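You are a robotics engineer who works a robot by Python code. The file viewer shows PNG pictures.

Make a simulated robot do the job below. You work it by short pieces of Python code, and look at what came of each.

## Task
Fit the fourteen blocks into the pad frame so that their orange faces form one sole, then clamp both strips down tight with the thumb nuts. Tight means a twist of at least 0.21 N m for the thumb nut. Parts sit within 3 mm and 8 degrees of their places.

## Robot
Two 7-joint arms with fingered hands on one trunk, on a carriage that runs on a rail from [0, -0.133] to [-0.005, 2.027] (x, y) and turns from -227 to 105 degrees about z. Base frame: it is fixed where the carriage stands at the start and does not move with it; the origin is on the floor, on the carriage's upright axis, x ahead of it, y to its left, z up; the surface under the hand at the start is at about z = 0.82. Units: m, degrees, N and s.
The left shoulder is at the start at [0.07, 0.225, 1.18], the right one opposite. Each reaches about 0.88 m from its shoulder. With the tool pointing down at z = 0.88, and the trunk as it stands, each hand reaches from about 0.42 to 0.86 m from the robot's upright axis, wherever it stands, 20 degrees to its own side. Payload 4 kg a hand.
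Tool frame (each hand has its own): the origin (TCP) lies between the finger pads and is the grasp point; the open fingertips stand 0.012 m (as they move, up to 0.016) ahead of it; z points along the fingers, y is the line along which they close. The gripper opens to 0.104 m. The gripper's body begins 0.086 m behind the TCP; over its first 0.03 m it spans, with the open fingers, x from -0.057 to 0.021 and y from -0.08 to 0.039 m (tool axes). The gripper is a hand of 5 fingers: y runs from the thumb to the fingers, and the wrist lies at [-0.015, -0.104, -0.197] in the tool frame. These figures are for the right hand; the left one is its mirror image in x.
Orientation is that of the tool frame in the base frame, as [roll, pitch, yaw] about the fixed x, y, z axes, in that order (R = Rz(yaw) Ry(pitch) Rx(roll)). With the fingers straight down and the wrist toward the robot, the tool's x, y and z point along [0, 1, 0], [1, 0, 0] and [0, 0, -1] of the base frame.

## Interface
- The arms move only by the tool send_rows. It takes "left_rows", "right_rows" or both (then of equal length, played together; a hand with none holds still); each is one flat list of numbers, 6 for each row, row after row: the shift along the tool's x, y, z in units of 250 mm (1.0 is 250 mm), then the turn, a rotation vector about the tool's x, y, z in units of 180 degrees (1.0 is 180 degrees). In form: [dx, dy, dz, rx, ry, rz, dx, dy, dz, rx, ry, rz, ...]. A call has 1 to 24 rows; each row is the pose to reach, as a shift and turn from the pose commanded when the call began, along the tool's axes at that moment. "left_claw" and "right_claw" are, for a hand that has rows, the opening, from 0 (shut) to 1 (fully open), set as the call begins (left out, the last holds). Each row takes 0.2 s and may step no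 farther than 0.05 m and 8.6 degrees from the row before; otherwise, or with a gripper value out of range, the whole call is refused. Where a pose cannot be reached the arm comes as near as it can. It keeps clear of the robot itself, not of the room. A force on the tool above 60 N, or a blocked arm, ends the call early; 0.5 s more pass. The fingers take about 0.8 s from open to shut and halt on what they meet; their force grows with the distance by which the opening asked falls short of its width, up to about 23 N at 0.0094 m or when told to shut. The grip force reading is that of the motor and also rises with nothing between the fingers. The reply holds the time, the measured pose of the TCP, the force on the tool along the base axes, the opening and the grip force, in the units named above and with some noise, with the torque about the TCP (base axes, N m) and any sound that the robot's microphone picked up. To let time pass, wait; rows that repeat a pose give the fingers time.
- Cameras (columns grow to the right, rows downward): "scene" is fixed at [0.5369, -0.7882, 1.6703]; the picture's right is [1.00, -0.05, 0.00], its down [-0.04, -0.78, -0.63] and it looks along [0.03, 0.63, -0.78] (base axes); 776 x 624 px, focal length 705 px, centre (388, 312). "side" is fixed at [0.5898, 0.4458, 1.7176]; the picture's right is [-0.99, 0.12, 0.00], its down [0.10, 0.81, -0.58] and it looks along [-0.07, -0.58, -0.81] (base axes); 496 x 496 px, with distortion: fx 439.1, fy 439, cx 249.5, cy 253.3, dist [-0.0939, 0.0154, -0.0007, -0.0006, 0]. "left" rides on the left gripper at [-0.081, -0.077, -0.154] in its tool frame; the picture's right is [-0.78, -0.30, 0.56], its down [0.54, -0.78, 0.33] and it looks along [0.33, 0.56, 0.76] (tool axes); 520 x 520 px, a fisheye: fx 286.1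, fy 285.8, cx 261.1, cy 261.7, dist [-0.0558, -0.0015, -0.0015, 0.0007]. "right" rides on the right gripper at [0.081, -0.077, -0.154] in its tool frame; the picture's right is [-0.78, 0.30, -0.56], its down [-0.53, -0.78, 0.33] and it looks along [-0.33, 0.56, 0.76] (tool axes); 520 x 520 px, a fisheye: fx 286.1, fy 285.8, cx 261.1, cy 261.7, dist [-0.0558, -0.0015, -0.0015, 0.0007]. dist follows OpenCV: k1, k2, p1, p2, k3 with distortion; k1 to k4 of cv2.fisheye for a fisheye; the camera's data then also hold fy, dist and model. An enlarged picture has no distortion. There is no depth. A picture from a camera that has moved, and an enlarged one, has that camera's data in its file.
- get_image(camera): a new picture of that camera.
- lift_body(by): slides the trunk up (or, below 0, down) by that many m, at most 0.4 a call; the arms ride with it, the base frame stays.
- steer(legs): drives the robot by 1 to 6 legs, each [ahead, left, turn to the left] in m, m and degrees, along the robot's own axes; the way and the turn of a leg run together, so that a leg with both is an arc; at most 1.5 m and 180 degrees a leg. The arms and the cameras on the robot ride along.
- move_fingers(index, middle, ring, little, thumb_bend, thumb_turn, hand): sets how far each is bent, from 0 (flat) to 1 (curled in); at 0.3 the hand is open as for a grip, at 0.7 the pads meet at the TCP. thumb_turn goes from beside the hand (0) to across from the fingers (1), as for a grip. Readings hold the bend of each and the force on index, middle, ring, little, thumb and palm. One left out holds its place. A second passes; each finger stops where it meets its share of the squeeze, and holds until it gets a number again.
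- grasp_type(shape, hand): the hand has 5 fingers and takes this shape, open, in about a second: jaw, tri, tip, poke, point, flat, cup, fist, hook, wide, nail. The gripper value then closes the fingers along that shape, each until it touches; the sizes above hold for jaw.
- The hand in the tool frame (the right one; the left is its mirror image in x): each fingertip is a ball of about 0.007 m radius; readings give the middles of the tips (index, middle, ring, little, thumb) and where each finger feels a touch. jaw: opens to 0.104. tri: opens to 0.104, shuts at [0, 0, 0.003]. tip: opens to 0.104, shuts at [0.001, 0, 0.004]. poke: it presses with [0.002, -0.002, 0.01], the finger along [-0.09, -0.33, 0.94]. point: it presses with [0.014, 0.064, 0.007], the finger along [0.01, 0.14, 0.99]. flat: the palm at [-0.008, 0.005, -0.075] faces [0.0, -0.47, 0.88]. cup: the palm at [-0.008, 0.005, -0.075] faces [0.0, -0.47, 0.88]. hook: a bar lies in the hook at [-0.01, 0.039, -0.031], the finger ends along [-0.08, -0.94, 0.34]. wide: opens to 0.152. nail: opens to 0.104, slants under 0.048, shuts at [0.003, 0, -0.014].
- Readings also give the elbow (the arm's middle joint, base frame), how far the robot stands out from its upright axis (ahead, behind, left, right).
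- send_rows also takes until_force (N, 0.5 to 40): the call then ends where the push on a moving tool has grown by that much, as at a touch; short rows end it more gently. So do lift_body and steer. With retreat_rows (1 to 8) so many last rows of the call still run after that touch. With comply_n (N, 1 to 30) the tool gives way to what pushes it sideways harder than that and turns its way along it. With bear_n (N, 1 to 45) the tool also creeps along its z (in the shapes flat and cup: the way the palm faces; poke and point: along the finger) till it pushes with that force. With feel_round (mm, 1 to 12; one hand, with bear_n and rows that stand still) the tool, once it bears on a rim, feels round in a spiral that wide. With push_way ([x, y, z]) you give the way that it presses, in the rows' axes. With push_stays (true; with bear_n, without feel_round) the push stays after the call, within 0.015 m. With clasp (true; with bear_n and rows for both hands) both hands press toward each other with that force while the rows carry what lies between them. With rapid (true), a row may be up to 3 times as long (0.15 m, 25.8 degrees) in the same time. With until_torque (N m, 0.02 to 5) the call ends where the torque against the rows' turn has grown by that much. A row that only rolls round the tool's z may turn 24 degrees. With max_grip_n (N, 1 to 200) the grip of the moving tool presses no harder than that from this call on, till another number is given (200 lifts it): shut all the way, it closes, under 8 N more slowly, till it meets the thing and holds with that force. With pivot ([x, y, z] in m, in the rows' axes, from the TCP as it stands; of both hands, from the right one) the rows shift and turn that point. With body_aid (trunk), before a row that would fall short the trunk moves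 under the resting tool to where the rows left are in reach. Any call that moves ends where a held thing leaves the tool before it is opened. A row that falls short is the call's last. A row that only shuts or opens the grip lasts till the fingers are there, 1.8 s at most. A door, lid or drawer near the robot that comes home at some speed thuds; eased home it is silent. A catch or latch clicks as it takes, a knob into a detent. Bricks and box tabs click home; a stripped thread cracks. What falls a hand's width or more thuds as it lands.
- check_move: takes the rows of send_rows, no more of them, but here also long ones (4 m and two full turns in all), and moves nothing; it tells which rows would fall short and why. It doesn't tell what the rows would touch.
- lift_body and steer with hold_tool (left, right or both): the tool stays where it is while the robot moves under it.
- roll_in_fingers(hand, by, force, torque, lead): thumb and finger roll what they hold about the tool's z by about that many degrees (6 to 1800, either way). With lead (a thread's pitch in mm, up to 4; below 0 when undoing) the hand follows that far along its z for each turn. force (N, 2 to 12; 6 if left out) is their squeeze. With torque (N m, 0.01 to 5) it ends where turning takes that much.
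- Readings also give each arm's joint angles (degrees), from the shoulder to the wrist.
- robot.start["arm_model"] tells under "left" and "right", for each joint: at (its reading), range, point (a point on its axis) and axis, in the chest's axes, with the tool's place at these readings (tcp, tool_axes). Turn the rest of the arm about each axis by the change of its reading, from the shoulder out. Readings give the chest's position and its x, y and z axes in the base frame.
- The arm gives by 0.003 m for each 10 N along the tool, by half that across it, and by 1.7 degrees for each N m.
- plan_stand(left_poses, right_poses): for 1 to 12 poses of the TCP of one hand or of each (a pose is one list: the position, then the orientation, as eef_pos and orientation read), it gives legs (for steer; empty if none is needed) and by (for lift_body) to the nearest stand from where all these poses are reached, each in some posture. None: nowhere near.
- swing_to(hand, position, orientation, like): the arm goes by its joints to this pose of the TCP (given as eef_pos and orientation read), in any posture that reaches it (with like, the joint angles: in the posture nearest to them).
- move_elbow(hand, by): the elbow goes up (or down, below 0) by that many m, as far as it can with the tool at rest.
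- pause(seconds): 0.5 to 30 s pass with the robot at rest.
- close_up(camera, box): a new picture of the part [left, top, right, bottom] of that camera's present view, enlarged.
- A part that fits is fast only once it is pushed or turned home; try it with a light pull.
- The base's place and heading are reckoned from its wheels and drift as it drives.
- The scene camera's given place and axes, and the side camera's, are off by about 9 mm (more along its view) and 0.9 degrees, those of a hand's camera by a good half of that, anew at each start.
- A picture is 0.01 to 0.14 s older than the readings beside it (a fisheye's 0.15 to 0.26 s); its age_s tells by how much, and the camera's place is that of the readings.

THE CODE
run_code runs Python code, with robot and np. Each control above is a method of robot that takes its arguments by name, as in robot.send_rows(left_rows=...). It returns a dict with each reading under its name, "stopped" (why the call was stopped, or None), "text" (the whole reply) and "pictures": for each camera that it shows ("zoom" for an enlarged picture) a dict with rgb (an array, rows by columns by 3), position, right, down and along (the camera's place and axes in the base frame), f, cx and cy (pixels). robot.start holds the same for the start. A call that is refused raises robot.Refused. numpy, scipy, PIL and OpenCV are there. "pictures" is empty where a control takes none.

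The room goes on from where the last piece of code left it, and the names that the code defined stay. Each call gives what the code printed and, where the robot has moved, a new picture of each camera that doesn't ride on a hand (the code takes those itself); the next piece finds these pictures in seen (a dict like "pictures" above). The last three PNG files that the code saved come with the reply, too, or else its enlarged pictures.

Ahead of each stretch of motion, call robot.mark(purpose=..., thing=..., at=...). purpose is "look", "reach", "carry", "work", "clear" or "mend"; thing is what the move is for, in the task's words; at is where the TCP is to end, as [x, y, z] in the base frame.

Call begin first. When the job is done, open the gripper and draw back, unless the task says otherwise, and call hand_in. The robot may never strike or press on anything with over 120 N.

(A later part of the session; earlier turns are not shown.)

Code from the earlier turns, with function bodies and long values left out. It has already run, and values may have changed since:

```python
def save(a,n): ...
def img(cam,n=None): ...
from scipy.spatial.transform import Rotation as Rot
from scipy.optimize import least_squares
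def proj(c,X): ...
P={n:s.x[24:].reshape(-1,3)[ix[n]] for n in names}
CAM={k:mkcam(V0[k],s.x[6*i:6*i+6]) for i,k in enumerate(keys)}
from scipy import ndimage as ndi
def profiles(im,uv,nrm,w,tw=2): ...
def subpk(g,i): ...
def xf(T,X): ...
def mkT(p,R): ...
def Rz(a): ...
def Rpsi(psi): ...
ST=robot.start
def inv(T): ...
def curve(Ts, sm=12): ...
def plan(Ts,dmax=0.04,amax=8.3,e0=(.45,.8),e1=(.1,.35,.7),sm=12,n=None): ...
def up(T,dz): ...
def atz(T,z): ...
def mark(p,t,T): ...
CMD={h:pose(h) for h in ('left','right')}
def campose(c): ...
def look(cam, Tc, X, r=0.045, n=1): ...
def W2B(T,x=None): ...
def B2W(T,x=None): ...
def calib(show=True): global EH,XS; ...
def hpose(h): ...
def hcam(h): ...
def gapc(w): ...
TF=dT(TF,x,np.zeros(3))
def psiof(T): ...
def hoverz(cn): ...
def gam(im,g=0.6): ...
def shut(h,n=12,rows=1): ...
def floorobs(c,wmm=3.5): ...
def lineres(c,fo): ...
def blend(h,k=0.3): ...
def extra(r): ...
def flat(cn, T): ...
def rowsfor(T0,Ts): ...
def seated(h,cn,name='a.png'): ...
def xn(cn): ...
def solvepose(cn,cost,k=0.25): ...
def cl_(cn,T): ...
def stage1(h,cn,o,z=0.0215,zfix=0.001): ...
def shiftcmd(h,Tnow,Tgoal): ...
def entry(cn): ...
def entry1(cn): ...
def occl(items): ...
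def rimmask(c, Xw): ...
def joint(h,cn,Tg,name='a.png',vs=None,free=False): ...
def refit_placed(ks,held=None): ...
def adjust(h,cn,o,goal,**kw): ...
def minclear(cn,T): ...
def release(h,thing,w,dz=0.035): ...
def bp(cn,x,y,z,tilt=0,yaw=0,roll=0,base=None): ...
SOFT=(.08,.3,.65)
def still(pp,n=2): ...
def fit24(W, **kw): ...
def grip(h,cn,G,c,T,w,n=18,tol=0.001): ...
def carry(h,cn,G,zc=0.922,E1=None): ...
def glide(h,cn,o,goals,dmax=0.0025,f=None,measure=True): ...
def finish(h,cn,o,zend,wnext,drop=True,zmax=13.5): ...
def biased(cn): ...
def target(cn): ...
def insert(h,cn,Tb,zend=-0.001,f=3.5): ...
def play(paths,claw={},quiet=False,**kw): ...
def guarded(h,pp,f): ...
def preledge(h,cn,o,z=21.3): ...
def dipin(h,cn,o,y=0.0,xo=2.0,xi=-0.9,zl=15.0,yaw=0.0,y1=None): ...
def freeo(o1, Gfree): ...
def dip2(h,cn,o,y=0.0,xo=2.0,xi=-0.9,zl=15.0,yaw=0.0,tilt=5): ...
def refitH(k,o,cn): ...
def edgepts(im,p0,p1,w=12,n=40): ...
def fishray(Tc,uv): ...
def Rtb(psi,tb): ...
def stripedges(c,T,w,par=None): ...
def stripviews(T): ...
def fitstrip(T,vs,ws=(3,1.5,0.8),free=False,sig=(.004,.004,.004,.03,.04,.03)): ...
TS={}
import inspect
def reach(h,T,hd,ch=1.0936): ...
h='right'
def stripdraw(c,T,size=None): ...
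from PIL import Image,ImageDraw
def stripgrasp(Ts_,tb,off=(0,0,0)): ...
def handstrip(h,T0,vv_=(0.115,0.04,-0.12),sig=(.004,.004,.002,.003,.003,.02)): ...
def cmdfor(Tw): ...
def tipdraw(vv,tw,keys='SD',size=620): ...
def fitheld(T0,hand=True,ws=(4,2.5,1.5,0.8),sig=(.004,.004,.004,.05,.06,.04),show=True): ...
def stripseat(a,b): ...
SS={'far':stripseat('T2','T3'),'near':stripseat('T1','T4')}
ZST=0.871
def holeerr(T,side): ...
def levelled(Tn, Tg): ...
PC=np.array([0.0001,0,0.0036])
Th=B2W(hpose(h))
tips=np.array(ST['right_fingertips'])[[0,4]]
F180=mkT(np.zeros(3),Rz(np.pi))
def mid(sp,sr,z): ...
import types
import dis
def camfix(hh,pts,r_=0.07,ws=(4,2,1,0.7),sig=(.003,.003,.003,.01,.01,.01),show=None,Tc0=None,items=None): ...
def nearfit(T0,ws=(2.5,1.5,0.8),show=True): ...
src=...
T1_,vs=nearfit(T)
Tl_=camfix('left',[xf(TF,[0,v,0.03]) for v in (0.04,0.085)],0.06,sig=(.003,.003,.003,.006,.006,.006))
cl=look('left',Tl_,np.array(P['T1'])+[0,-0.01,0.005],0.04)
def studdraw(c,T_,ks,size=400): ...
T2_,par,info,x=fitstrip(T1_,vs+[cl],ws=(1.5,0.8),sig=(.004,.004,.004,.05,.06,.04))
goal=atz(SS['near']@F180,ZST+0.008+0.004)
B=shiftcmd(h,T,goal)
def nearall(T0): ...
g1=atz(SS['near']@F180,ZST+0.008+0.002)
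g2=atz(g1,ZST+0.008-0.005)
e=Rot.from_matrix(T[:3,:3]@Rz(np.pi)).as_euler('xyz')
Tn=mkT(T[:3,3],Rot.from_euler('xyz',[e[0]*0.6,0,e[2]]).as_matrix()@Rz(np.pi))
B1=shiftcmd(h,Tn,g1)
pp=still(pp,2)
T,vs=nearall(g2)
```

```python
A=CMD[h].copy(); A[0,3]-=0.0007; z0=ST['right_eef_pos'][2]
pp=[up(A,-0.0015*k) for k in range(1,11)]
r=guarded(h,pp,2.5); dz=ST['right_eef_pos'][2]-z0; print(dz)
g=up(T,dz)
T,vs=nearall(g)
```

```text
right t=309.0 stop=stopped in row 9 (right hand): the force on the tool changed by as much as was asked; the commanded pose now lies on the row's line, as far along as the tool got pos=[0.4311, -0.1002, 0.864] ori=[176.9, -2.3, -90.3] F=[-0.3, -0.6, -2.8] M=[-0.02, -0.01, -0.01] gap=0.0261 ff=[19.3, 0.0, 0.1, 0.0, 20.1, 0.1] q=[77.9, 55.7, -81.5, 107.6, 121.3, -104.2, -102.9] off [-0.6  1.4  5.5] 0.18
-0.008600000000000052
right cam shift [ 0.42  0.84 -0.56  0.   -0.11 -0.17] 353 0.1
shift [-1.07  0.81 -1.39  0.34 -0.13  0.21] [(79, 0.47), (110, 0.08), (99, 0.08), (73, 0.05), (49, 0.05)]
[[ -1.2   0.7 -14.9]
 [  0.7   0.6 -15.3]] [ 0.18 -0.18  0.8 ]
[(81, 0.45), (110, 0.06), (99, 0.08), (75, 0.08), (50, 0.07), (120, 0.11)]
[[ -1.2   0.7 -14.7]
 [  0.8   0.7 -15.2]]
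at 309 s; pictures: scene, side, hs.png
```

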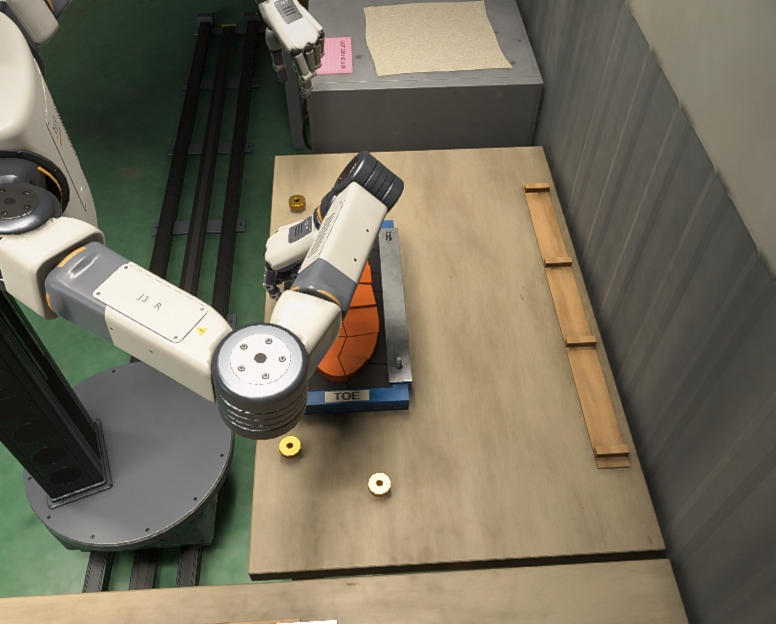

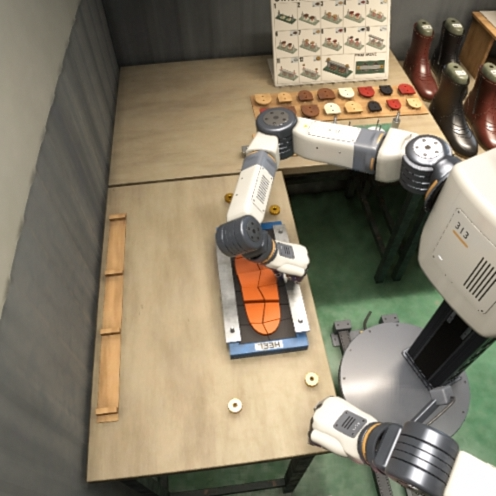

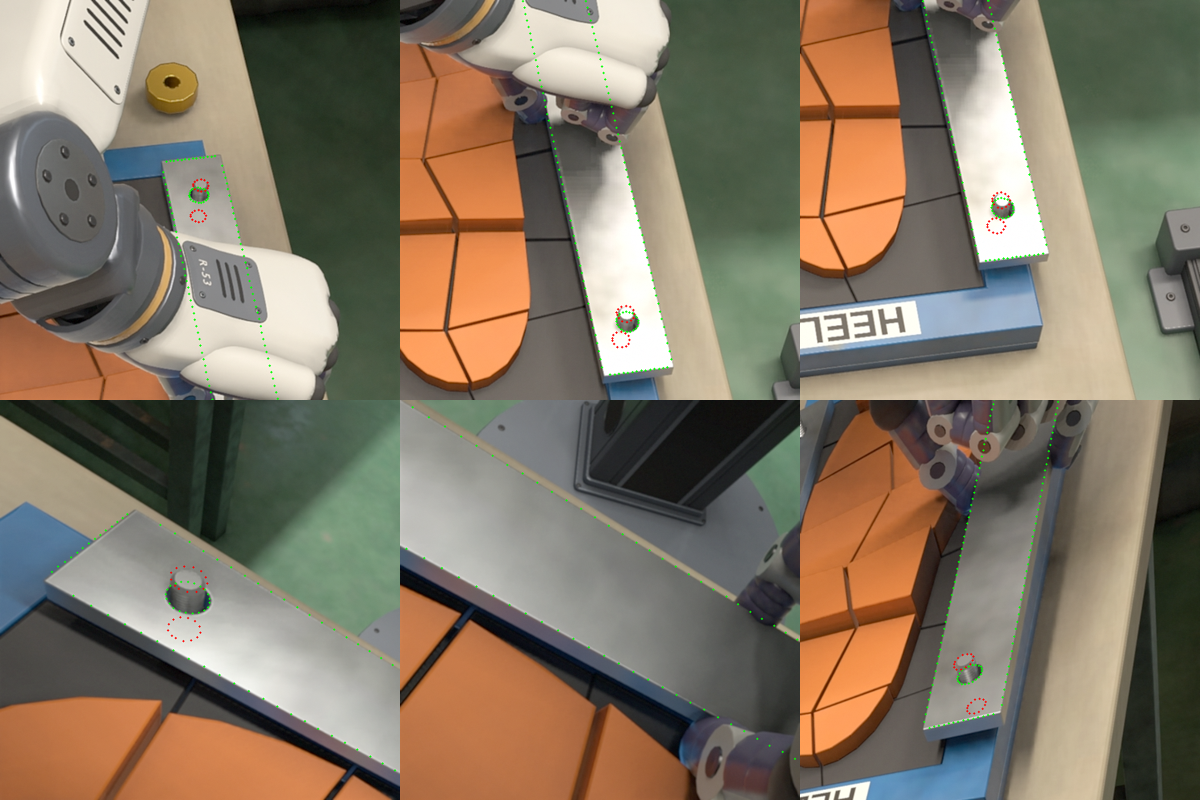

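```python
CMD[h]=up(A,-0.0098)
A=CMD[h].copy(); m1=A.copy(); m1[:3,3]+=[-0.0012,0,0.003]; B=A.copy(); B[:3,3]+=[-0.002,0,0.035]
mark('clear','strip',B)
pp=[m1]+plan([m1,B],dmax=0.015,e0=(.5,),e1=(.4,))
r=play({h:pp},claw={h:gapc(0.0355)})
T,vs=nearall(SS['near']@F180)
c=look('left',Tl_,np.array(P['N1'])+[0,0,-0.007],0.02); c2=look('left',Tl_,np.array(P['T2'])+[0,0,-0.009],0.015); c3=look('right',hcam('right'),np.array(P['T2'])+[0,0,-0.009],0.012)
save(np.hstack([gam(x_['rgb'],0.7) for x_ in (c,c2,c3)]),'n.png')
```

```text
right t=310.4 stop=None pos=[0.4313, -0.0998, 0.8976] ori=[176.7, -2.2, -90.2] F=[1.0, 1.0, -0.1] M=[0.01, -0.02, 0.01] gap=0.0359 ff=[0.0, 0.0, 0.0, 0.1, 0.0, 0.1] q=[80.7, 55.8, -79.1, 108.2, 125.0, -107.1, -100.0] off [ 1.6  1.8 -1.1] 0.14
right cam shift [-0.12  0.73  0.04 -0.07 -0.14 -0.1 ] 385 0.09
shift [-0.36  0.76 -0.41  0.14 -0.78  0.12] [(70, 0.43), (126, 0.07), (102, 0.06), (73, 0.06), (52, 0.08)]
[[ -0.5   0.8 -25.7]
 [  0.    0.8 -25.9]] [ 0.14 -0.78  0.47]
[(71, 0.45), (129, 0.05), (102, 0.06), (76, 0.05), (51, 0.07), (135, 0.06)]
[[ -0.5   0.7 -25.9]
 [ -0.2   0.7 -26.3]]
at 310 s; pictures: scene, side, hs.png, n.png
```

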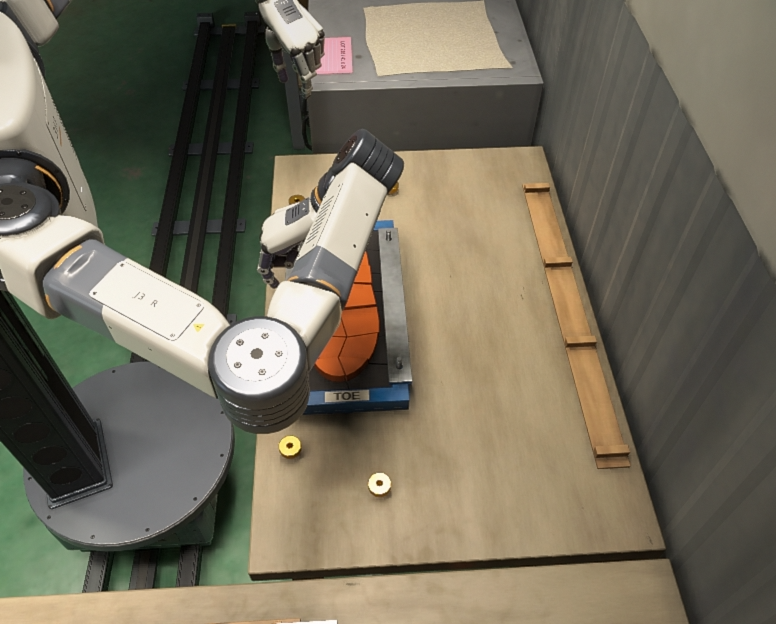

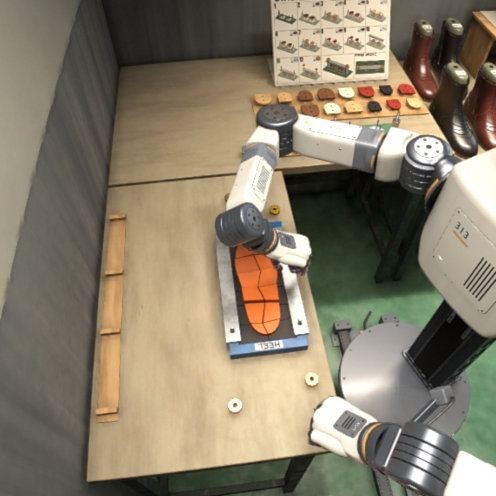

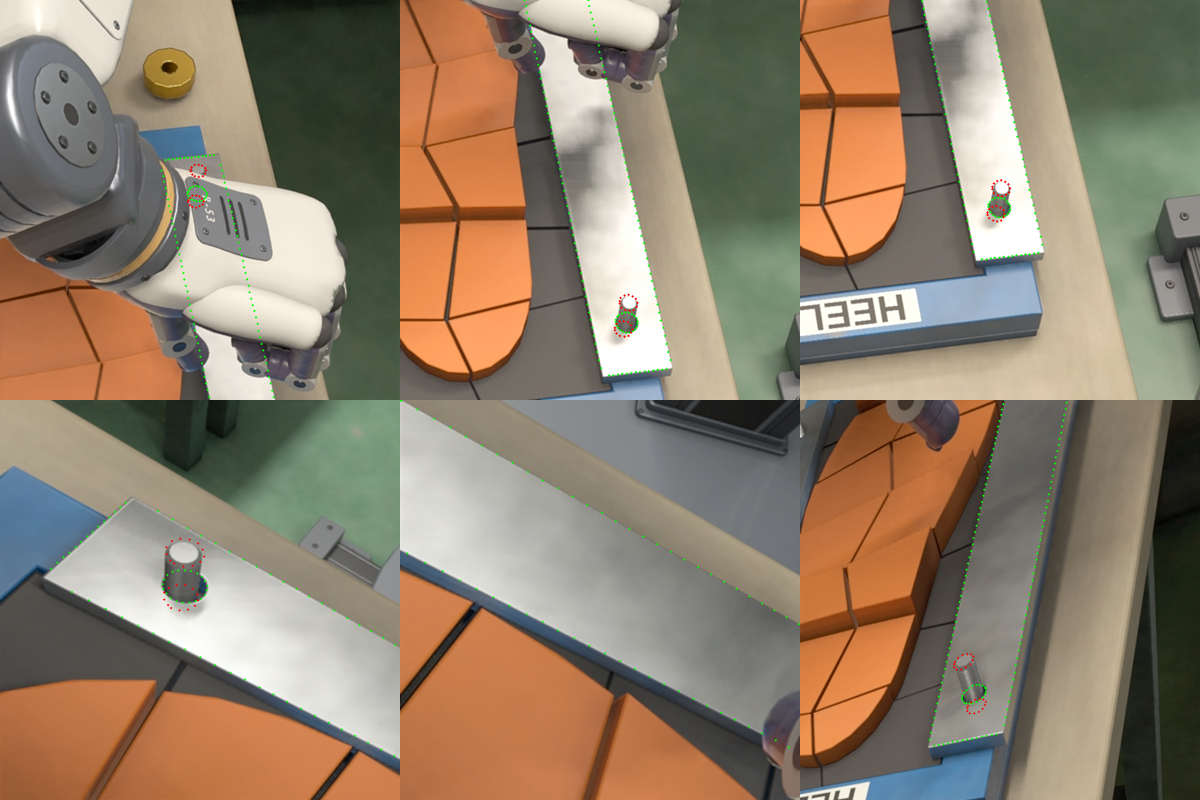

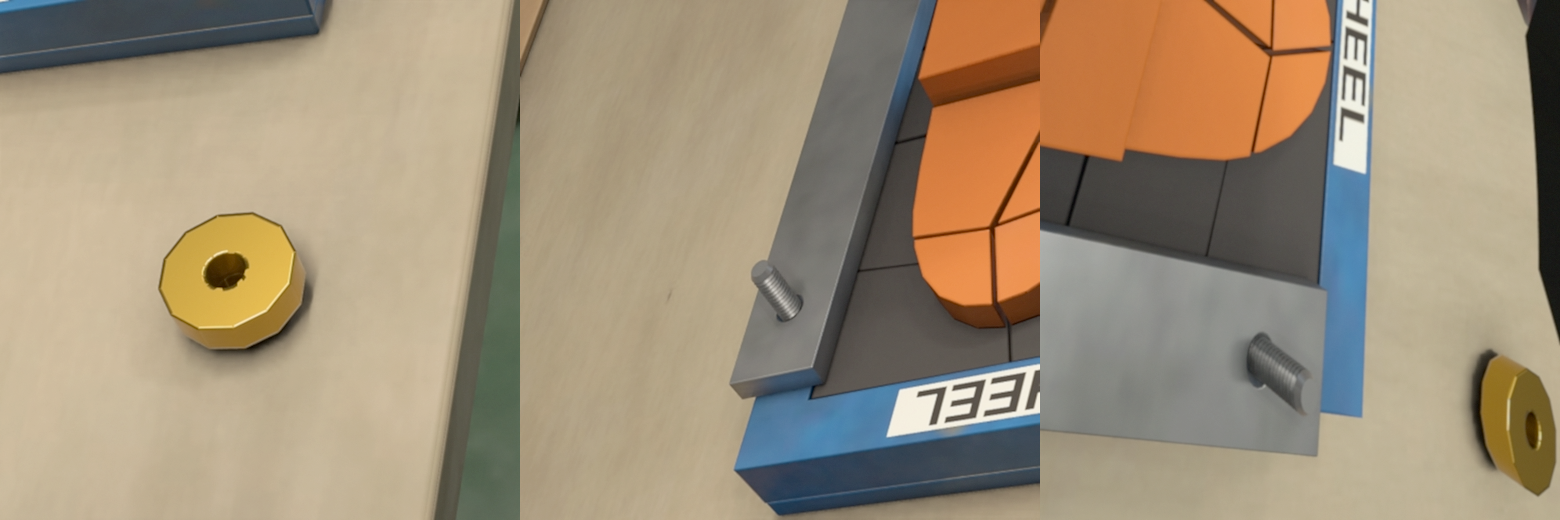

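```python
TS['A']=T.copy()
def pitch_of(c,k):
    p=np.array(P[k]); d=c['C']-p; a0=np.arctan2(d[1],d[0]); zs=np.arange(-0.0165,-0.0015,0.00005); out=[]
    g=c['rgb'].astype(float).mean(2)
    best=[]
    for da in (-0.6,-0.3,0,0.3,0.6):
        X=np.c_[np.full_like(zs,p[0]+0.004*np.cos(a0+da)),np.full_like(zs,p[1]+0.004*np.sin(a0+da)),p[2]+zs]
        uv=proj(c,X); v=ndi.map_coordinates(g,[uv[:,1],uv[:,0]],order=1); v=v-ndi.gaussian_filter1d(v,25)
        ps=np.arange(0.0007,0.004,0.00001); am=[abs(np.sum(v*np.hanning(len(v))*np.exp(2j*np.pi*zs/q))) for q in ps]; best.append((round(ps[np.argmax(am)]*1e3,2),round(max(am))))
    return best
print(pitch_of(c2,'T2'))
c4=look('left',Tl_,np.array(P['T1'])+[0,0,-0.009],0.015); print(pitch_of(c4,'T1'))
def big(c,X,r_,size=700,pts=(),g=0.7):
    u=proj(c,np.array([X]))[0]; rp=r_*c['f']/((np.array(X)-c['C'])@c['R'][2]); s=size/(2*rp)
    im=Image.fromarray(gam(c['rgb'],g)).transform((size,size),Image.AFFINE,(1/s,0,u[0]+0.5-rp,0,1/s,u[1]+0.5-rp),Image.BICUBIC); d=ImageDraw.Draw(im)
    for Xs,col in pts:
        for q in (proj(c,np.array(Xs))-u)*s+size/2: d.ellipse([q[0]-1.5,q[1]-1.5,q[0]+1.5,q[1]+1.5],fill=col)
    return np.array(im)
def ring(p,r_,dz=0,n=24): a=np.arange(n)*2*np.pi/n; return np.array(p)+np.c_[r_*np.cos(a),r_*np.sin(a),np.full(n,dz)]
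p=np.array(P['N1']); print(p,P['N2'],P['N3'],P['N4'])
cN2=look('left',Tl_,np.array(P['N2'])+[0,0,-0.007],0.02)
save(np.hstack([big(c,p+[0,0,-0.005],0.022,pts=[(ring(p,0.014),(0,255,0)),(ring(p,0.014,-0.01),(255,0,0))]),big(cN2,np.array(P['N2'])+[0,0,-0.005],0.025)]),'n.png')
save(big(c2,np.array(P['T2'])+[0,0,-0.009],0.016),'t.png')
```

```text
[(np.float64(1.25), 273), (np.float64(1.25), 776), (np.float64(1.25), 925), (np.float64(1.26), 759), (np.float64(1.26), 413)]
[(np.float64(3.59), 97), (np.float64(1.25), 239), (np.float64(1.24), 249), (np.float64(1.26), 231), (np.float64(1.98), 105)]
[0.42569092 0.14042897 0.83417192] [0.5901299  0.17528303 0.83410839] [ 0.43037805 -0.33469781  0.8334995 ] [ 0.54647235 -0.39402425  0.83346036]
at 310 s; pictures: n.png, t.png
```

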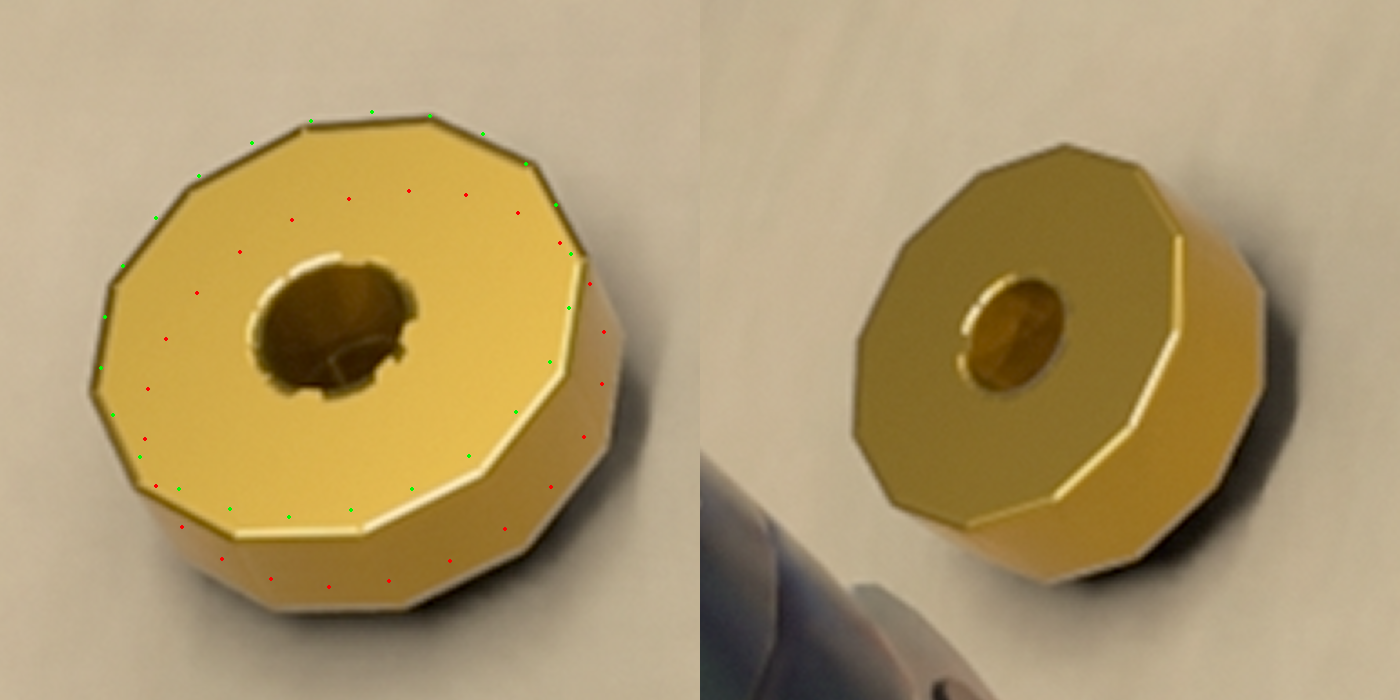

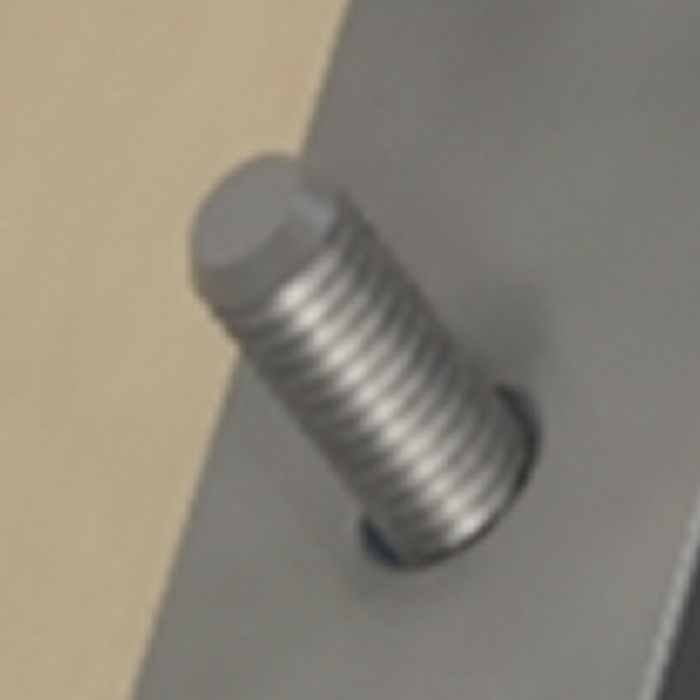

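```python
NR,NH,NB=0.0145,0.0105,0.0043
def nutpts(c,T,par):
    R_,H_,B_=par; Cl=xf(inv(T),c['C']); X=[];N=[];K=[]
    ap=R_*np.cos(np.pi/12); hl=R_*np.sin(np.pi/12)
    for i in range(12):
        a=i*np.pi/6; n=np.array([np.cos(a),np.sin(a),0]); t=np.array([-n[1],n[0],0]); vis=(Cl-n*ap)@n/np.linalg.norm(Cl)
        if abs(vis)<0.08: continue
        for s in (-0.55,0,0.55): X.append((i,s,vis>0)); N.append(n); K.append('o')
    for a in np.arange(16)*np.pi/8: X.append((-1,a,False)); N.append(-np.array([np.cos(a),np.sin(a),0])); K.append('h')
    def pts(par):
        R_,H_,B_=par; ap=R_*np.cos(np.pi/12); hl=R_*np.sin(np.pi/12); o=[]
        for i,s,lo in X:
            if i<0: o.append([B_*np.cos(s),B_*np.sin(s),0])
            else:
                a=i*np.pi/6; o.append([ap*np.cos(a)-s*hl*np.sin(a),ap*np.sin(a)+s*hl*np.cos(a),-H_*lo])
        return np.array(o)
    return pts,np.array(N),np.array(K)
def brass(p):
    r,g,b=p[...,0],p[...,1],p[...,2]; return (g-b)/(r+g+b+20)-1.5*np.clip((r-g)/(r+g+b+20)-0.12,0,1)
def nutedges(c,T,w,par,hole=True):
    pts,N,K=nutpts(c,T,par); X=pts(par); Tn=np.c_[-N[:,1],N[:,0],N[:,2]]
    uv=proj(c,xf(T,X)); tg=proj(c,xf(T,X+Tn*1e-4))-uv; tg/=np.linalg.norm(tg,axis=1,keepdims=True); nr=np.c_[-tg[:,1],tg[:,0]]
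    nr*=np.sign(np.sum(nr*(proj(c,xf(T,X+N*1e-4))-uv),1))[:,None]
    ppm=c['f']/((xf(T,X)-c['C'])@c['R'][2])/1000; W_=int(w*ppm.mean())+6; s,pr=profiles(c['rgb'],uv,nr,W_,1); pr=ndi.gaussian_filter1d(pr,1.3,axis=1); H_,Wd=c['rgb'].shape[:2]; ids=[]; q=[]
    for i in range(len(X)):
        if not(W_<uv[i,0]<Wd-W_ and W_<uv[i,1]<H_-W_) or (K[i]=='h' and not hole): continue
        p=pr[i]; y=brass(p); g=np.linalg.norm(np.gradient(p,axis=0),axis=1)*0.3-np.gradient(y)*300 if K[i]=='o' else -np.gradient(p.mean(1)); best=None
        for j in range(8,len(g)-8):
            ins=p[j-7]
            if g[j]>1.2 and g[j]>=g[j-1] and g[j]>g[j+1] and (y[j-7]>0.09 or (ins.min()>190 and y[j-7]>0.01)):
                sc_=g[j]/(1+2*(s[j]/(w*ppm[i]))**2)
                if best is None or sc_>best[0]: best=(sc_,j)
        if best: ids.append(i); q.append(uv[i]+nr[i]*(s[0]+0.5*subpk(g,best[1])))
    ids=np.array(ids,int); return dict(c=c,pts=lambda par:pts(par)[ids],q=np.array(q).reshape(-1,2),n=nr[ids],ppm=ppm[ids],kind=K[ids],all=X)
def fitnut(T,vs,ws=(3,1.5,0.8),free=False,sig=(.004,.004,.004,.05,.05,.3),hole=True):
    x=np.zeros(9); p0=np.array([NR,NH,NB]); sg=np.r_[sig,[.001 if free else 1e-6]*3]
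    Tx=lambda x: mkT(T[:3,3]+x[:3],Rot.from_rotvec([x[3],x[4],0]).as_matrix()@T[:3,:3]@Rz(x[5]))
    for w in ws:
        es=[nutedges(c,Tx(x),w,p0+x[6:],hole) for c in vs]; es=[e for e in es if len(e['q'])>3]
        def f(x,sp=False):
            r=[np.sum((proj(e['c'],xf(Tx(x),e['pts'](p0+x[6:])))-e['q'])*e['n'],1)/e['ppm']*np.where(e['kind']=='h',0.5,1) for e in es]
            return r if sp else np.concatenate([a/0.15 for a in r]+[x/sg])
        x=least_squares(f,x,loss='cauchy',f_scale=max(0.8,w*1.3),x_scale=[1e-3]*3+[.02]*3+[1e-3]*3).x
    rs=f(x,True); cost=np.mean(np.minimum(np.abs(np.concatenate(rs)),0.5))
    return Tx(x),p0+x[6:],[(len(a),round(float(np.median(abs(a))),2)) for a in rs],cost
def fitnut_phase(T,vs,**kw):
    o=[fitnut(T@mkT(np.zeros(3),Rz(np.radians(a))),vs,**kw) for a in (-10,0,10)]
    return min(o,key=lambda t:t[3])
def nutdraw(vs,T,size=400,extra=(),r_=0.024):
    return np.hstack([big(c,xf(T,[0,0,-0.006]),r_,size,pts=[(xf(T,nutpts(c,T,(NR,NH,NB))[0]((NR,NH,NB))),(0,255,0))]+list(extra)) for c in vs])
def nutinfo(T): return np.round(T[:3,3]*1e3,2),'tilt',np.round(np.degrees(T[:2,2]),1),'flat',round(np.degrees(np.arctan2(T[1,0],T[0,0]))%30,1)
TN={}; ims=[]
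for k in ('N1','N2'):
    X=np.array(P[k])+[0,0,-0.006]
    vs=[look('side',campose(CAM['D']),X,0.025),look('left',Tl_,X,0.025)]
    T_,par,info,cost=fitnut_phase(mkT(np.array(P[k]),np.eye(3)),vs,free=True,sig=(.003,.003,.002,1e-5,1e-5,.3)); print(k,nutinfo(T_),np.round(par*1e3,2),info,round(cost,3)); TN[k]=T_; ims.append(nutdraw(vs,T_,350))
for k in ('N3','N4'):
    X=np.array(P[k])+[0,0,-0.006]
    vs=[look('side',campose(CAM['D']),X,0.025),look('scene',campose(CAM['S']),X,0.025)]
    T_,par,info,cost=fitnut_phase(mkT(np.array(P[k]),np.eye(3)),vs,free=True,sig=(.003,.003,.002,1e-5,1e-5,.3)); print(k,nutinfo(T_),np.round(par*1e3,2),info,round(cost,3)); TN[k]=T_; ims.append(nutdraw(vs,T_,350))
save(np.vstack([np.hstack(ims[:2]),np.hstack(ims[2:])]),'n.png')
```

```text
N1 (array([425.8 , 140.58, 832.75]), 'tilt', array([-0., -0.]), 'flat', np.float64(1.9)) [14.99 10.21  4.73] [(46, 0.2), (46, 0.06)] 0.147
N2 (array([590.16, 175.39, 833.2 ]), 'tilt', array([-0., -0.]), 'flat', np.float64(18.6)) [14.49 10.65  4.58] [(43, 0.14), (52, 0.14)] 0.164
N3 (array([ 430.41, -334.83,  833.88]), 'tilt', array([0., 0.]), 'flat', np.float64(1.2)) [15.04 10.15  4.57] [(49, 0.05), (52, 0.07)] 0.085
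N4 (array([ 546.49, -394.28,  833.81]), 'tilt', array([-0.,  0.]), 'flat', np.float64(21.7)) [14.88  9.66  4.81] [(17, 0.04), (44, 0.08)] 0.093
at 310 s; pictures: n.png
```

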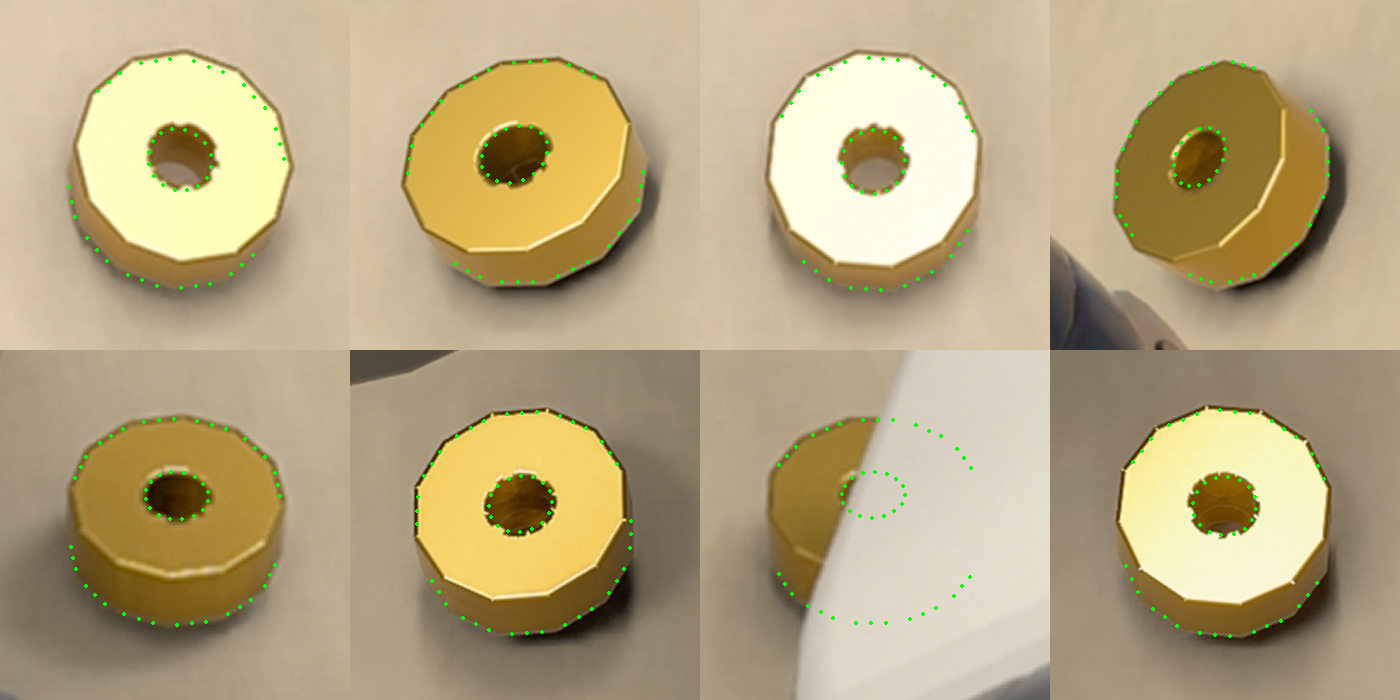

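```python
NR,NH,NB=0.015,0.0102,0.0046
for k in TN: TN[k][2,3]=0.8338
def nutgrasp(Tn,psi0,dz=0):
    fl=np.degrees(np.arctan2(Tn[1,0],Tn[0,0])); psi=psi0+((fl-psi0+15)%30-15); R=Rpsi(psi)
    return mkT(Tn[:3,3]+np.array([0,0,-0.0045+dz])-R@PC,R)
for ps in (90,120,150): print(ps,reach('right',mkT(np.r_[P['T4'][:2],0.88],Rpsi(ps)),19.6),reach('right',mkT(np.r_[P['N3'][:2],0.833],Rpsi(ps)),19.6))
h='right'
G=W2B(nutgrasp(TN['N3'],120,0.022)); A=CMD[h].copy()
m1=mkT(np.array([0.431,-0.14,0.908]),Rtb(170,2)); m2=mkT(np.array([0.431,-0.30,0.905]),Rpsi(128)); m3=up(G,0.02)
pp=still(plan([A,m1,m2,m3,G],dmax=0.035,e1=SOFT)); print(len(pp))
for T_ in pp: print(np.round(T_[:3,3],3),round(psiof(T_)))
mark('reach','thumb nut',up(G,-0.022))
r=play({h:pp},claw={h:gapc(0.042)})
def handnut(h,T0,Tc=None,fixed='',sig=(.004,.004,.0007,1e-5,1e-5,.1)):
    X=xf(T0,[0,0,-0.006]); vs=[look(h,hcam(h) if Tc is None else Tc,X,0.025)]+[look({'S':'scene','D':'side'}[k],campose(CAM[k]),X,0.025) for k in fixed]
    T_,par,info,cost=fitnut(T0,vs,sig=sig); print(nutinfo(T_),info,round(cost,3)); return T_,vs
Tn,vs=handnut(h,TN['N3']); print(np.round((Tn[:3,3]-TN['N3'][:3,3])*1e3,1))
Th=B2W(hpose(h)); tips=np.array(ST[h+'_fingertips'])[[0,4]]; print('nut in tool',np.round(xf(inv(Th),Tn[:3,3])*1e3,1),tips)
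save(nutdraw(vs,Tn,500,r_=0.035),'n.png')
```

```text
90 (array([-29.,  64.,  42., 125., 106., -87., -48.]), 0.0, 19) (array([ 64., 112., -84., 113., 132., -61., -87.]), 0.0, 31)
120 (array([ 32.,  98., -40., 117., 130., -75., -86.]), 0.0, 27) (array([  48.,  104.,  -68.,  107.,  132.,  -77., -108.]), 0.0, 32)
150 (array([  55.,   84.,  -56.,  113.,  123.,  -98., -100.]), 0.0, 17) (array([  38.,   96.,  -53.,  105.,  122.,  -94., -124.]), 0.0, 21)
Traceback (most recent call last):
  File "code124", line 10, in <module>
    pp=still(plan([A,m1,m2,m3,G],dmax=0.035,e1=SOFT)); print(len(pp))
             ~~~~^^^^^^^^^^^^^^^^^^^^^^^^^^^^^^^^^^^
TypeError: 'numpy.float64' object is not callable
at 310 s; pictures: none, as the robot has not moved
```

```python
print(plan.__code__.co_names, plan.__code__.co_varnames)
def show(co):
    ins=list(dis.get_instructions(co))
    for i,a in enumerate(ins):
        if a.argval=='cost': print(co.co_name,[(b.opname[:9],b.argval) for b in ins[max(0,i-2):i+22]])
    for c_ in co.co_consts:
        if hasattr(c_,'co_name'): show(c_)
for n,f in list(globals().items()):
    if isinstance(f,types.FunctionType) and 'cost' in f.__code__.co_names: print(n); show(f.__code__)
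# any other helper names that are no longer functions
import builtins
for n,f in list(globals().items()):
    if isinstance(f,types.FunctionType):
        ins=list(dis.get_instructions(f))
        for a in ins:
            if a.opname=='LOAD_GLOBAL' and a.arg&1 and a.argval in globals() and not callable(globals()[a.argval]): print('broken',n,a.argval)
```

```text
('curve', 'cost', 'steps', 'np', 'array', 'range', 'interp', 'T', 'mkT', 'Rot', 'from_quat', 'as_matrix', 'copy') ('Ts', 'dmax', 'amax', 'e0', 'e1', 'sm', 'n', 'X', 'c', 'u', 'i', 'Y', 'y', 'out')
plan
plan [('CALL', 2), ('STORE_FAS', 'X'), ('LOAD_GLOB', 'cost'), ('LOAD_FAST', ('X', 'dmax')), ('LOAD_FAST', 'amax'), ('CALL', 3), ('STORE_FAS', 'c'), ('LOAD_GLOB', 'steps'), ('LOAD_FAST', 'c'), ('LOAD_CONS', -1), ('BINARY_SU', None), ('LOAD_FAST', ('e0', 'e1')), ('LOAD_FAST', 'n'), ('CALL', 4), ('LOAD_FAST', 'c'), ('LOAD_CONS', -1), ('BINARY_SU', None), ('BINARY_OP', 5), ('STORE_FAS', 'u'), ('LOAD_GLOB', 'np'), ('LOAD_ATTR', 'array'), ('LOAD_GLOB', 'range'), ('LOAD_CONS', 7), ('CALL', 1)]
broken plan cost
at 310 s; pictures: none, as the robot has not moved
```

```python
def cost(X,dmax,amax):
    X=np.asarray(X); d=np.linalg.norm(np.diff(X[:,:3],axis=0),axis=1); R_=Rot.from_quat(X[:,3:7]); a=np.degrees((R_[:-1].inv()*R_[1:]).magnitude())
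    return np.r_[0,np.cumsum(np.maximum(d/dmax,a/amax))]
print(np.round(curve([A,m1,m2],12)[[0,-1]],3))
pp=still(plan([A,m1,m2,m3,G],dmax=0.035,e1=SOFT)); print(len(pp))
for T_ in pp: print(np.round(T_[:3,3],3),round(psiof(T_),1))
```

```text
[[ 0.43  -0.102  0.899 -0.705  0.708  0.006 -0.033]
 [ 0.431 -0.3    0.905 -0.326  0.946 -0.     0.   ]]
13
[ 0.43  -0.115  0.902] 176.2
[ 0.431 -0.14   0.907] 170.1
[ 0.431 -0.17   0.907] 162.1
[ 0.431 -0.2    0.907] 154.1
[ 0.431 -0.231  0.906] 146.1
[ 0.431 -0.261  0.906] 138.2
[ 0.431 -0.292  0.904] 130.2
[ 0.429 -0.319  0.886] 123.7
[ 0.429 -0.33   0.868] 121.2
[ 0.428 -0.332  0.858] 120.9
[ 0.428 -0.332  0.855] 120.9
[ 0.428 -0.332  0.855] 120.9
[ 0.428 -0.332  0.855] 120.9
at 310 s; pictures: none, as the robot has not moved
```

```python
mark('reach','thumb nut',up(G,-0.022))
r=play({h:pp},claw={h:gapc(0.042)})
def handnut(h,T0,Tc=None,fixed='',sig=(.004,.004,.0007,1e-5,1e-5,.1)):
    X=xf(T0,[0,0,-0.006]); vs=[look(h,hcam(h) if Tc is None else Tc,X,0.025)]+[look({'S':'scene','D':'side'}[k],campose(CAM[k]),X,0.025) for k in fixed]
    T_,par,info,cs_=fitnut(T0,vs,sig=sig); print(nutinfo(T_),info,round(cs_,3)); return T_,vs
Tn,vs=handnut(h,TN['N3']); print(np.round((Tn[:3,3]-TN['N3'][:3,3])*1e3,1))
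Th=B2W(hpose(h)); tips=np.array(ST[h+'_fingertips'])[[0,4]]; print('nut in tool',np.round(xf(inv(Th),Tn[:3,3])*1e3,1),tips)
save(nutdraw(vs,Tn,500,r_=0.035),'n.png')
```

```text
right t=313.2 stop=None pos=[0.4289, -0.3323, 0.8568] ori=[-179.8, -0.2, -149.1] F=[0.4, 0.1, 0.0] M=[0.0, 0.0, 0.01] gap=0.0405 ff=[0.1, 0.0, 0.0, 0.1, 0.0, 0.1] q=[73.3, 103.4, -83.4, 107.8, 127.3, -85.9, -101.5] off [ 0.4 -0.3  1.6] 0.25
(array([ 430.56, -332.6 ,  830.31]), 'tilt', array([0., 0.]), 'flat', np.float64(2.0)) [(46, 0.04)] 0.069
[ 0.2  2.2 -3.5]
nut in tool [-1.1  2.2 25.6] [[-0.0007  0.0282  0.0038]
 [ 0.0007 -0.0298  0.0032]]
at 313 s; pictures: scene, side, n.png
```

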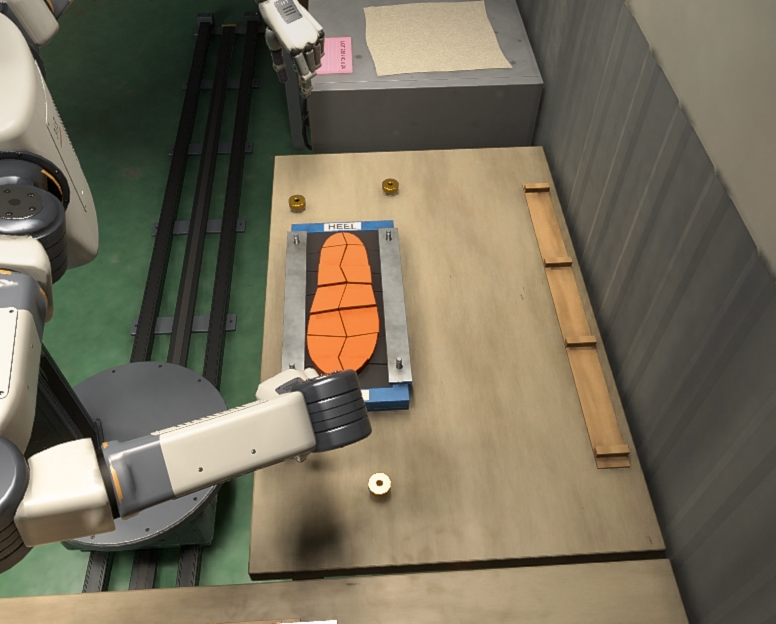

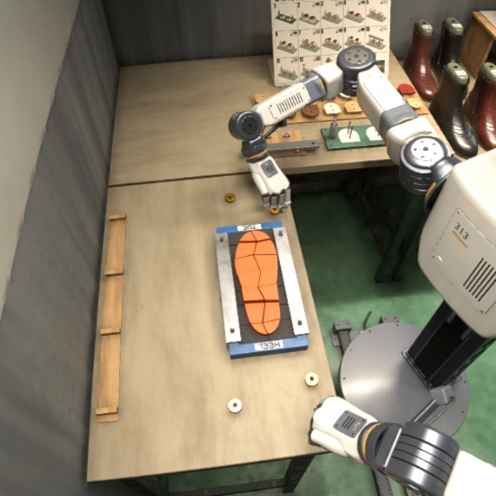

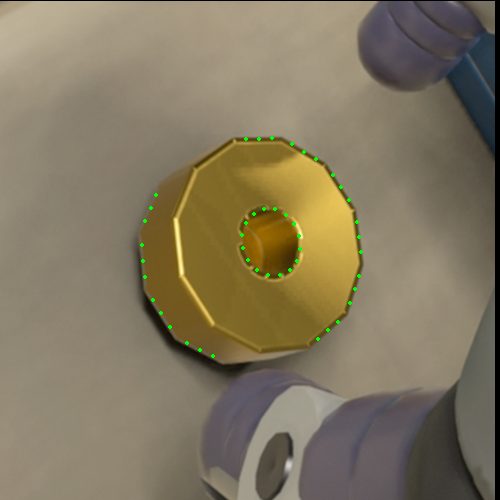

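```python
img('right','r0.png')
T_,par,info,cs_=fitnut(TN['N3'],vs,free=True,sig=(.004,.004,1e-6,1e-5,1e-5,.1)); print(nutinfo(T_),np.round(par*1e3,2),info)
Tr=camfix('right',[xf(TF,[0,v,0.03]) for v in (-0.085,-0.02)],0.06)
c=look('right',Tr,xf(TN['N3'],[0,0,-0.006]),0.025)
T2_,par,info,cs_=fitnut(TN['N3'],[c],free=True,sig=(.004,.004,1e-6,1e-5,1e-5,.1)); print(nutinfo(T2_),np.round(par*1e3,2),info)
print('nut in tool',np.round(xf(inv(Th),T_[:3,3])*1e3,1),np.round(xf(inv(Tr@inv(EH[h])),T2_[:3,3])*1e3,1))
save(nutdraw([c],T2_,500,r_=0.035),'n.png')
```

```text
(array([ 430.02, -334.93,  833.8 ]), 'tilt', array([ 0., -0.]), 'flat', np.float64(2.3)) [14.84  9.35  4.79] [(46, 0.02)]
Traceback (most recent call last):
  File "code128", line 3, in <module>
    Tr=camfix('right',[xf(TF,[0,v,0.03]) for v in (-0.085,-0.02)],0.06)
ValueError: need at least one array to concatenate
at 313 s; pictures: r0.png
```

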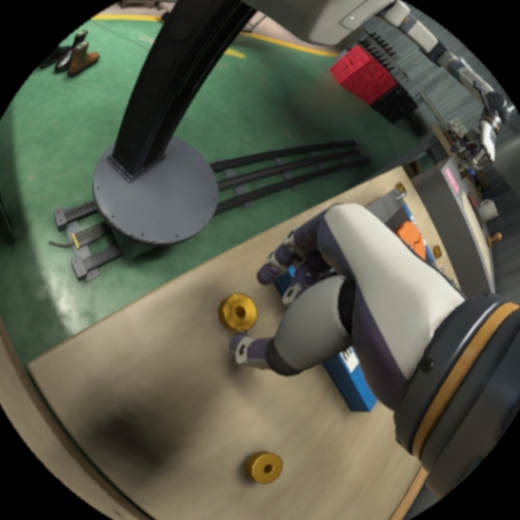

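```python
NR,NH,NB=0.01485,0.0095,0.00475
Tn=T_
G=cmdfor(nutgrasp(Tn,120))
pp=still(plan([CMD[h],up(G,0.008),G],dmax=0.008,sm=2,e1=(0.25,0.6)),1)
r=guarded(h,pp,3)
if not r['stopped']:
    r=shut(h,8); print(ST[h+'_fingertips'],ST.get(h+'_touch'))
    Tn,vs=handnut(h,Tn,sig=(.004,.004,1e-6,1e-5,1e-5,.1)); Th=B2W(hpose(h)); print('nut in tool',np.round(xf(inv(Th),Tn[:3,3])*1e3,1))
    save(nutdraw(vs,Tn,500,r_=0.035),'n.png')
```

```text
right t=315.2 stop=stopped in row 6 (right hand): the force on the tool changed by as much as was asked; the commanded pose now lies on the row's line, as far along as the tool got pos=[0.4292, -0.3316, 0.8323] ori=[179.8, 0.0, -148.1] F=[-0.1, -0.9, 0.5] M=[-0.02, -0.05, 0.02] gap=0.0408 ff=[0.1, 0.0, 0.0, 0.1, 0.4, 0.0] q=[71.4, 102.4, -86.1, 106.9, 126.8, -82.8, -105.0] off [ 1.3  0.4 -0.3] 0.19
at 315 s; pictures: scene, side
```

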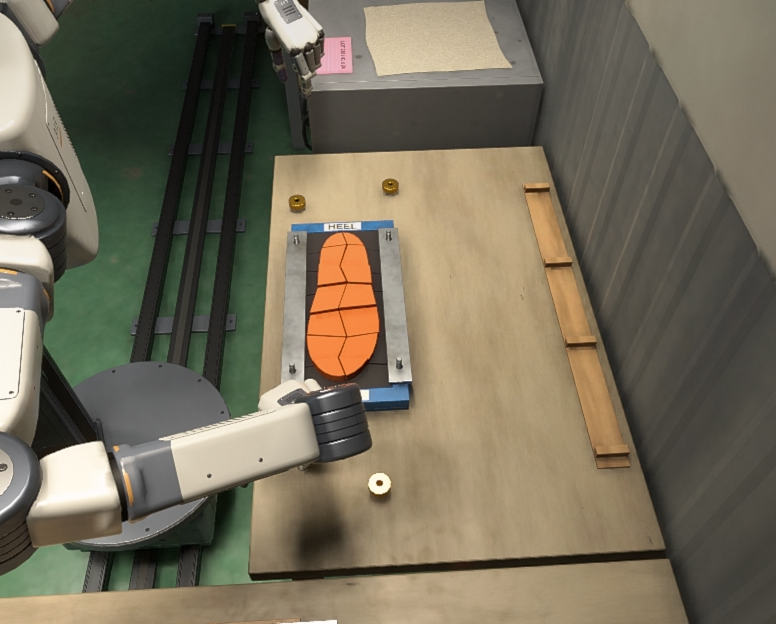

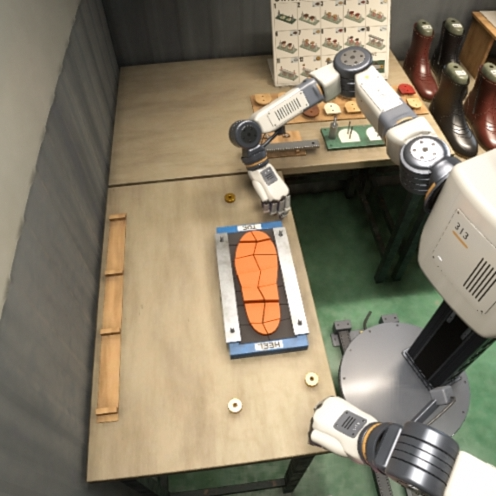

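```python
Tn,vs=handnut(h,Tn,sig=(.004,.004,1e-6,1e-5,1e-5,.1)); Th=B2W(hpose(h)); print('nut in tool',np.round(xf(inv(Th),Tn[:3,3])*1e3,1))
e_=xf(inv(Th),Tn[:3,3]); A=CMD[h]@mkT(np.array([np.clip(e_[0],-.002,.002)*0.7,0,-0.0007]),np.eye(3))
r=play({h:[A,A]},claw={h:0.0},max_grip_n=8); print(ST[h+'_fingertips'],ST.get(h+'_touch'))
Tn,vs=handnut(h,Tn,sig=(.004,.004,1e-6,1e-5,1e-5,.1)); Th=B2W(hpose(h)); print('nut in tool',np.round(xf(inv(Th),Tn[:3,3])*1e3,1))
save(nutdraw(vs,Tn,500,r_=0.035),'n.png')
```

```text
(array([ 430.13, -334.55,  833.8 ]), 'tilt', array([ 0., -0.]), 'flat', np.float64(2.7)) [(49, 0.06)] 0.089
nut in tool [ 0.4  0.3 -1.6]
right t=316.9 stop=None pos=[0.4285, -0.3329, 0.834] ori=[179.7, 0.0, -148.1] F=[-0.4, -0.5, -0.9] M=[0.01, 0.01, -0.01] gap=0.0241 ff=[7.1, 0.0, 0.0, 0.0, 7.1, 0.1] q=[71.5, 102.5, -86.0, 106.8, 126.9, -83.0, -105.1] off [ 0.8 -0.8  0.7] 0.28
[[0.0009, 0.0178, 0.0037], [-0.009, -0.0026, -0.0547], [-0.0254, -0.0066, -0.0623], [-0.036, -0.0082, -0.0677], [0.0001, -0.0203, 0.0035]] [[0.0008, 0.0143, 0.0035], None, None, None, [0.0005, -0.0139, 0.003]]
(array([ 430.57, -334.82,  833.8 ]), 'tilt', array([ 0., -0.]), 'flat', np.float64(1.9)) [(43, 0.06)] 0.103
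nut in tool [-0.6  0.2 -0.4]
at 317 s; pictures: scene, side, n.png
```

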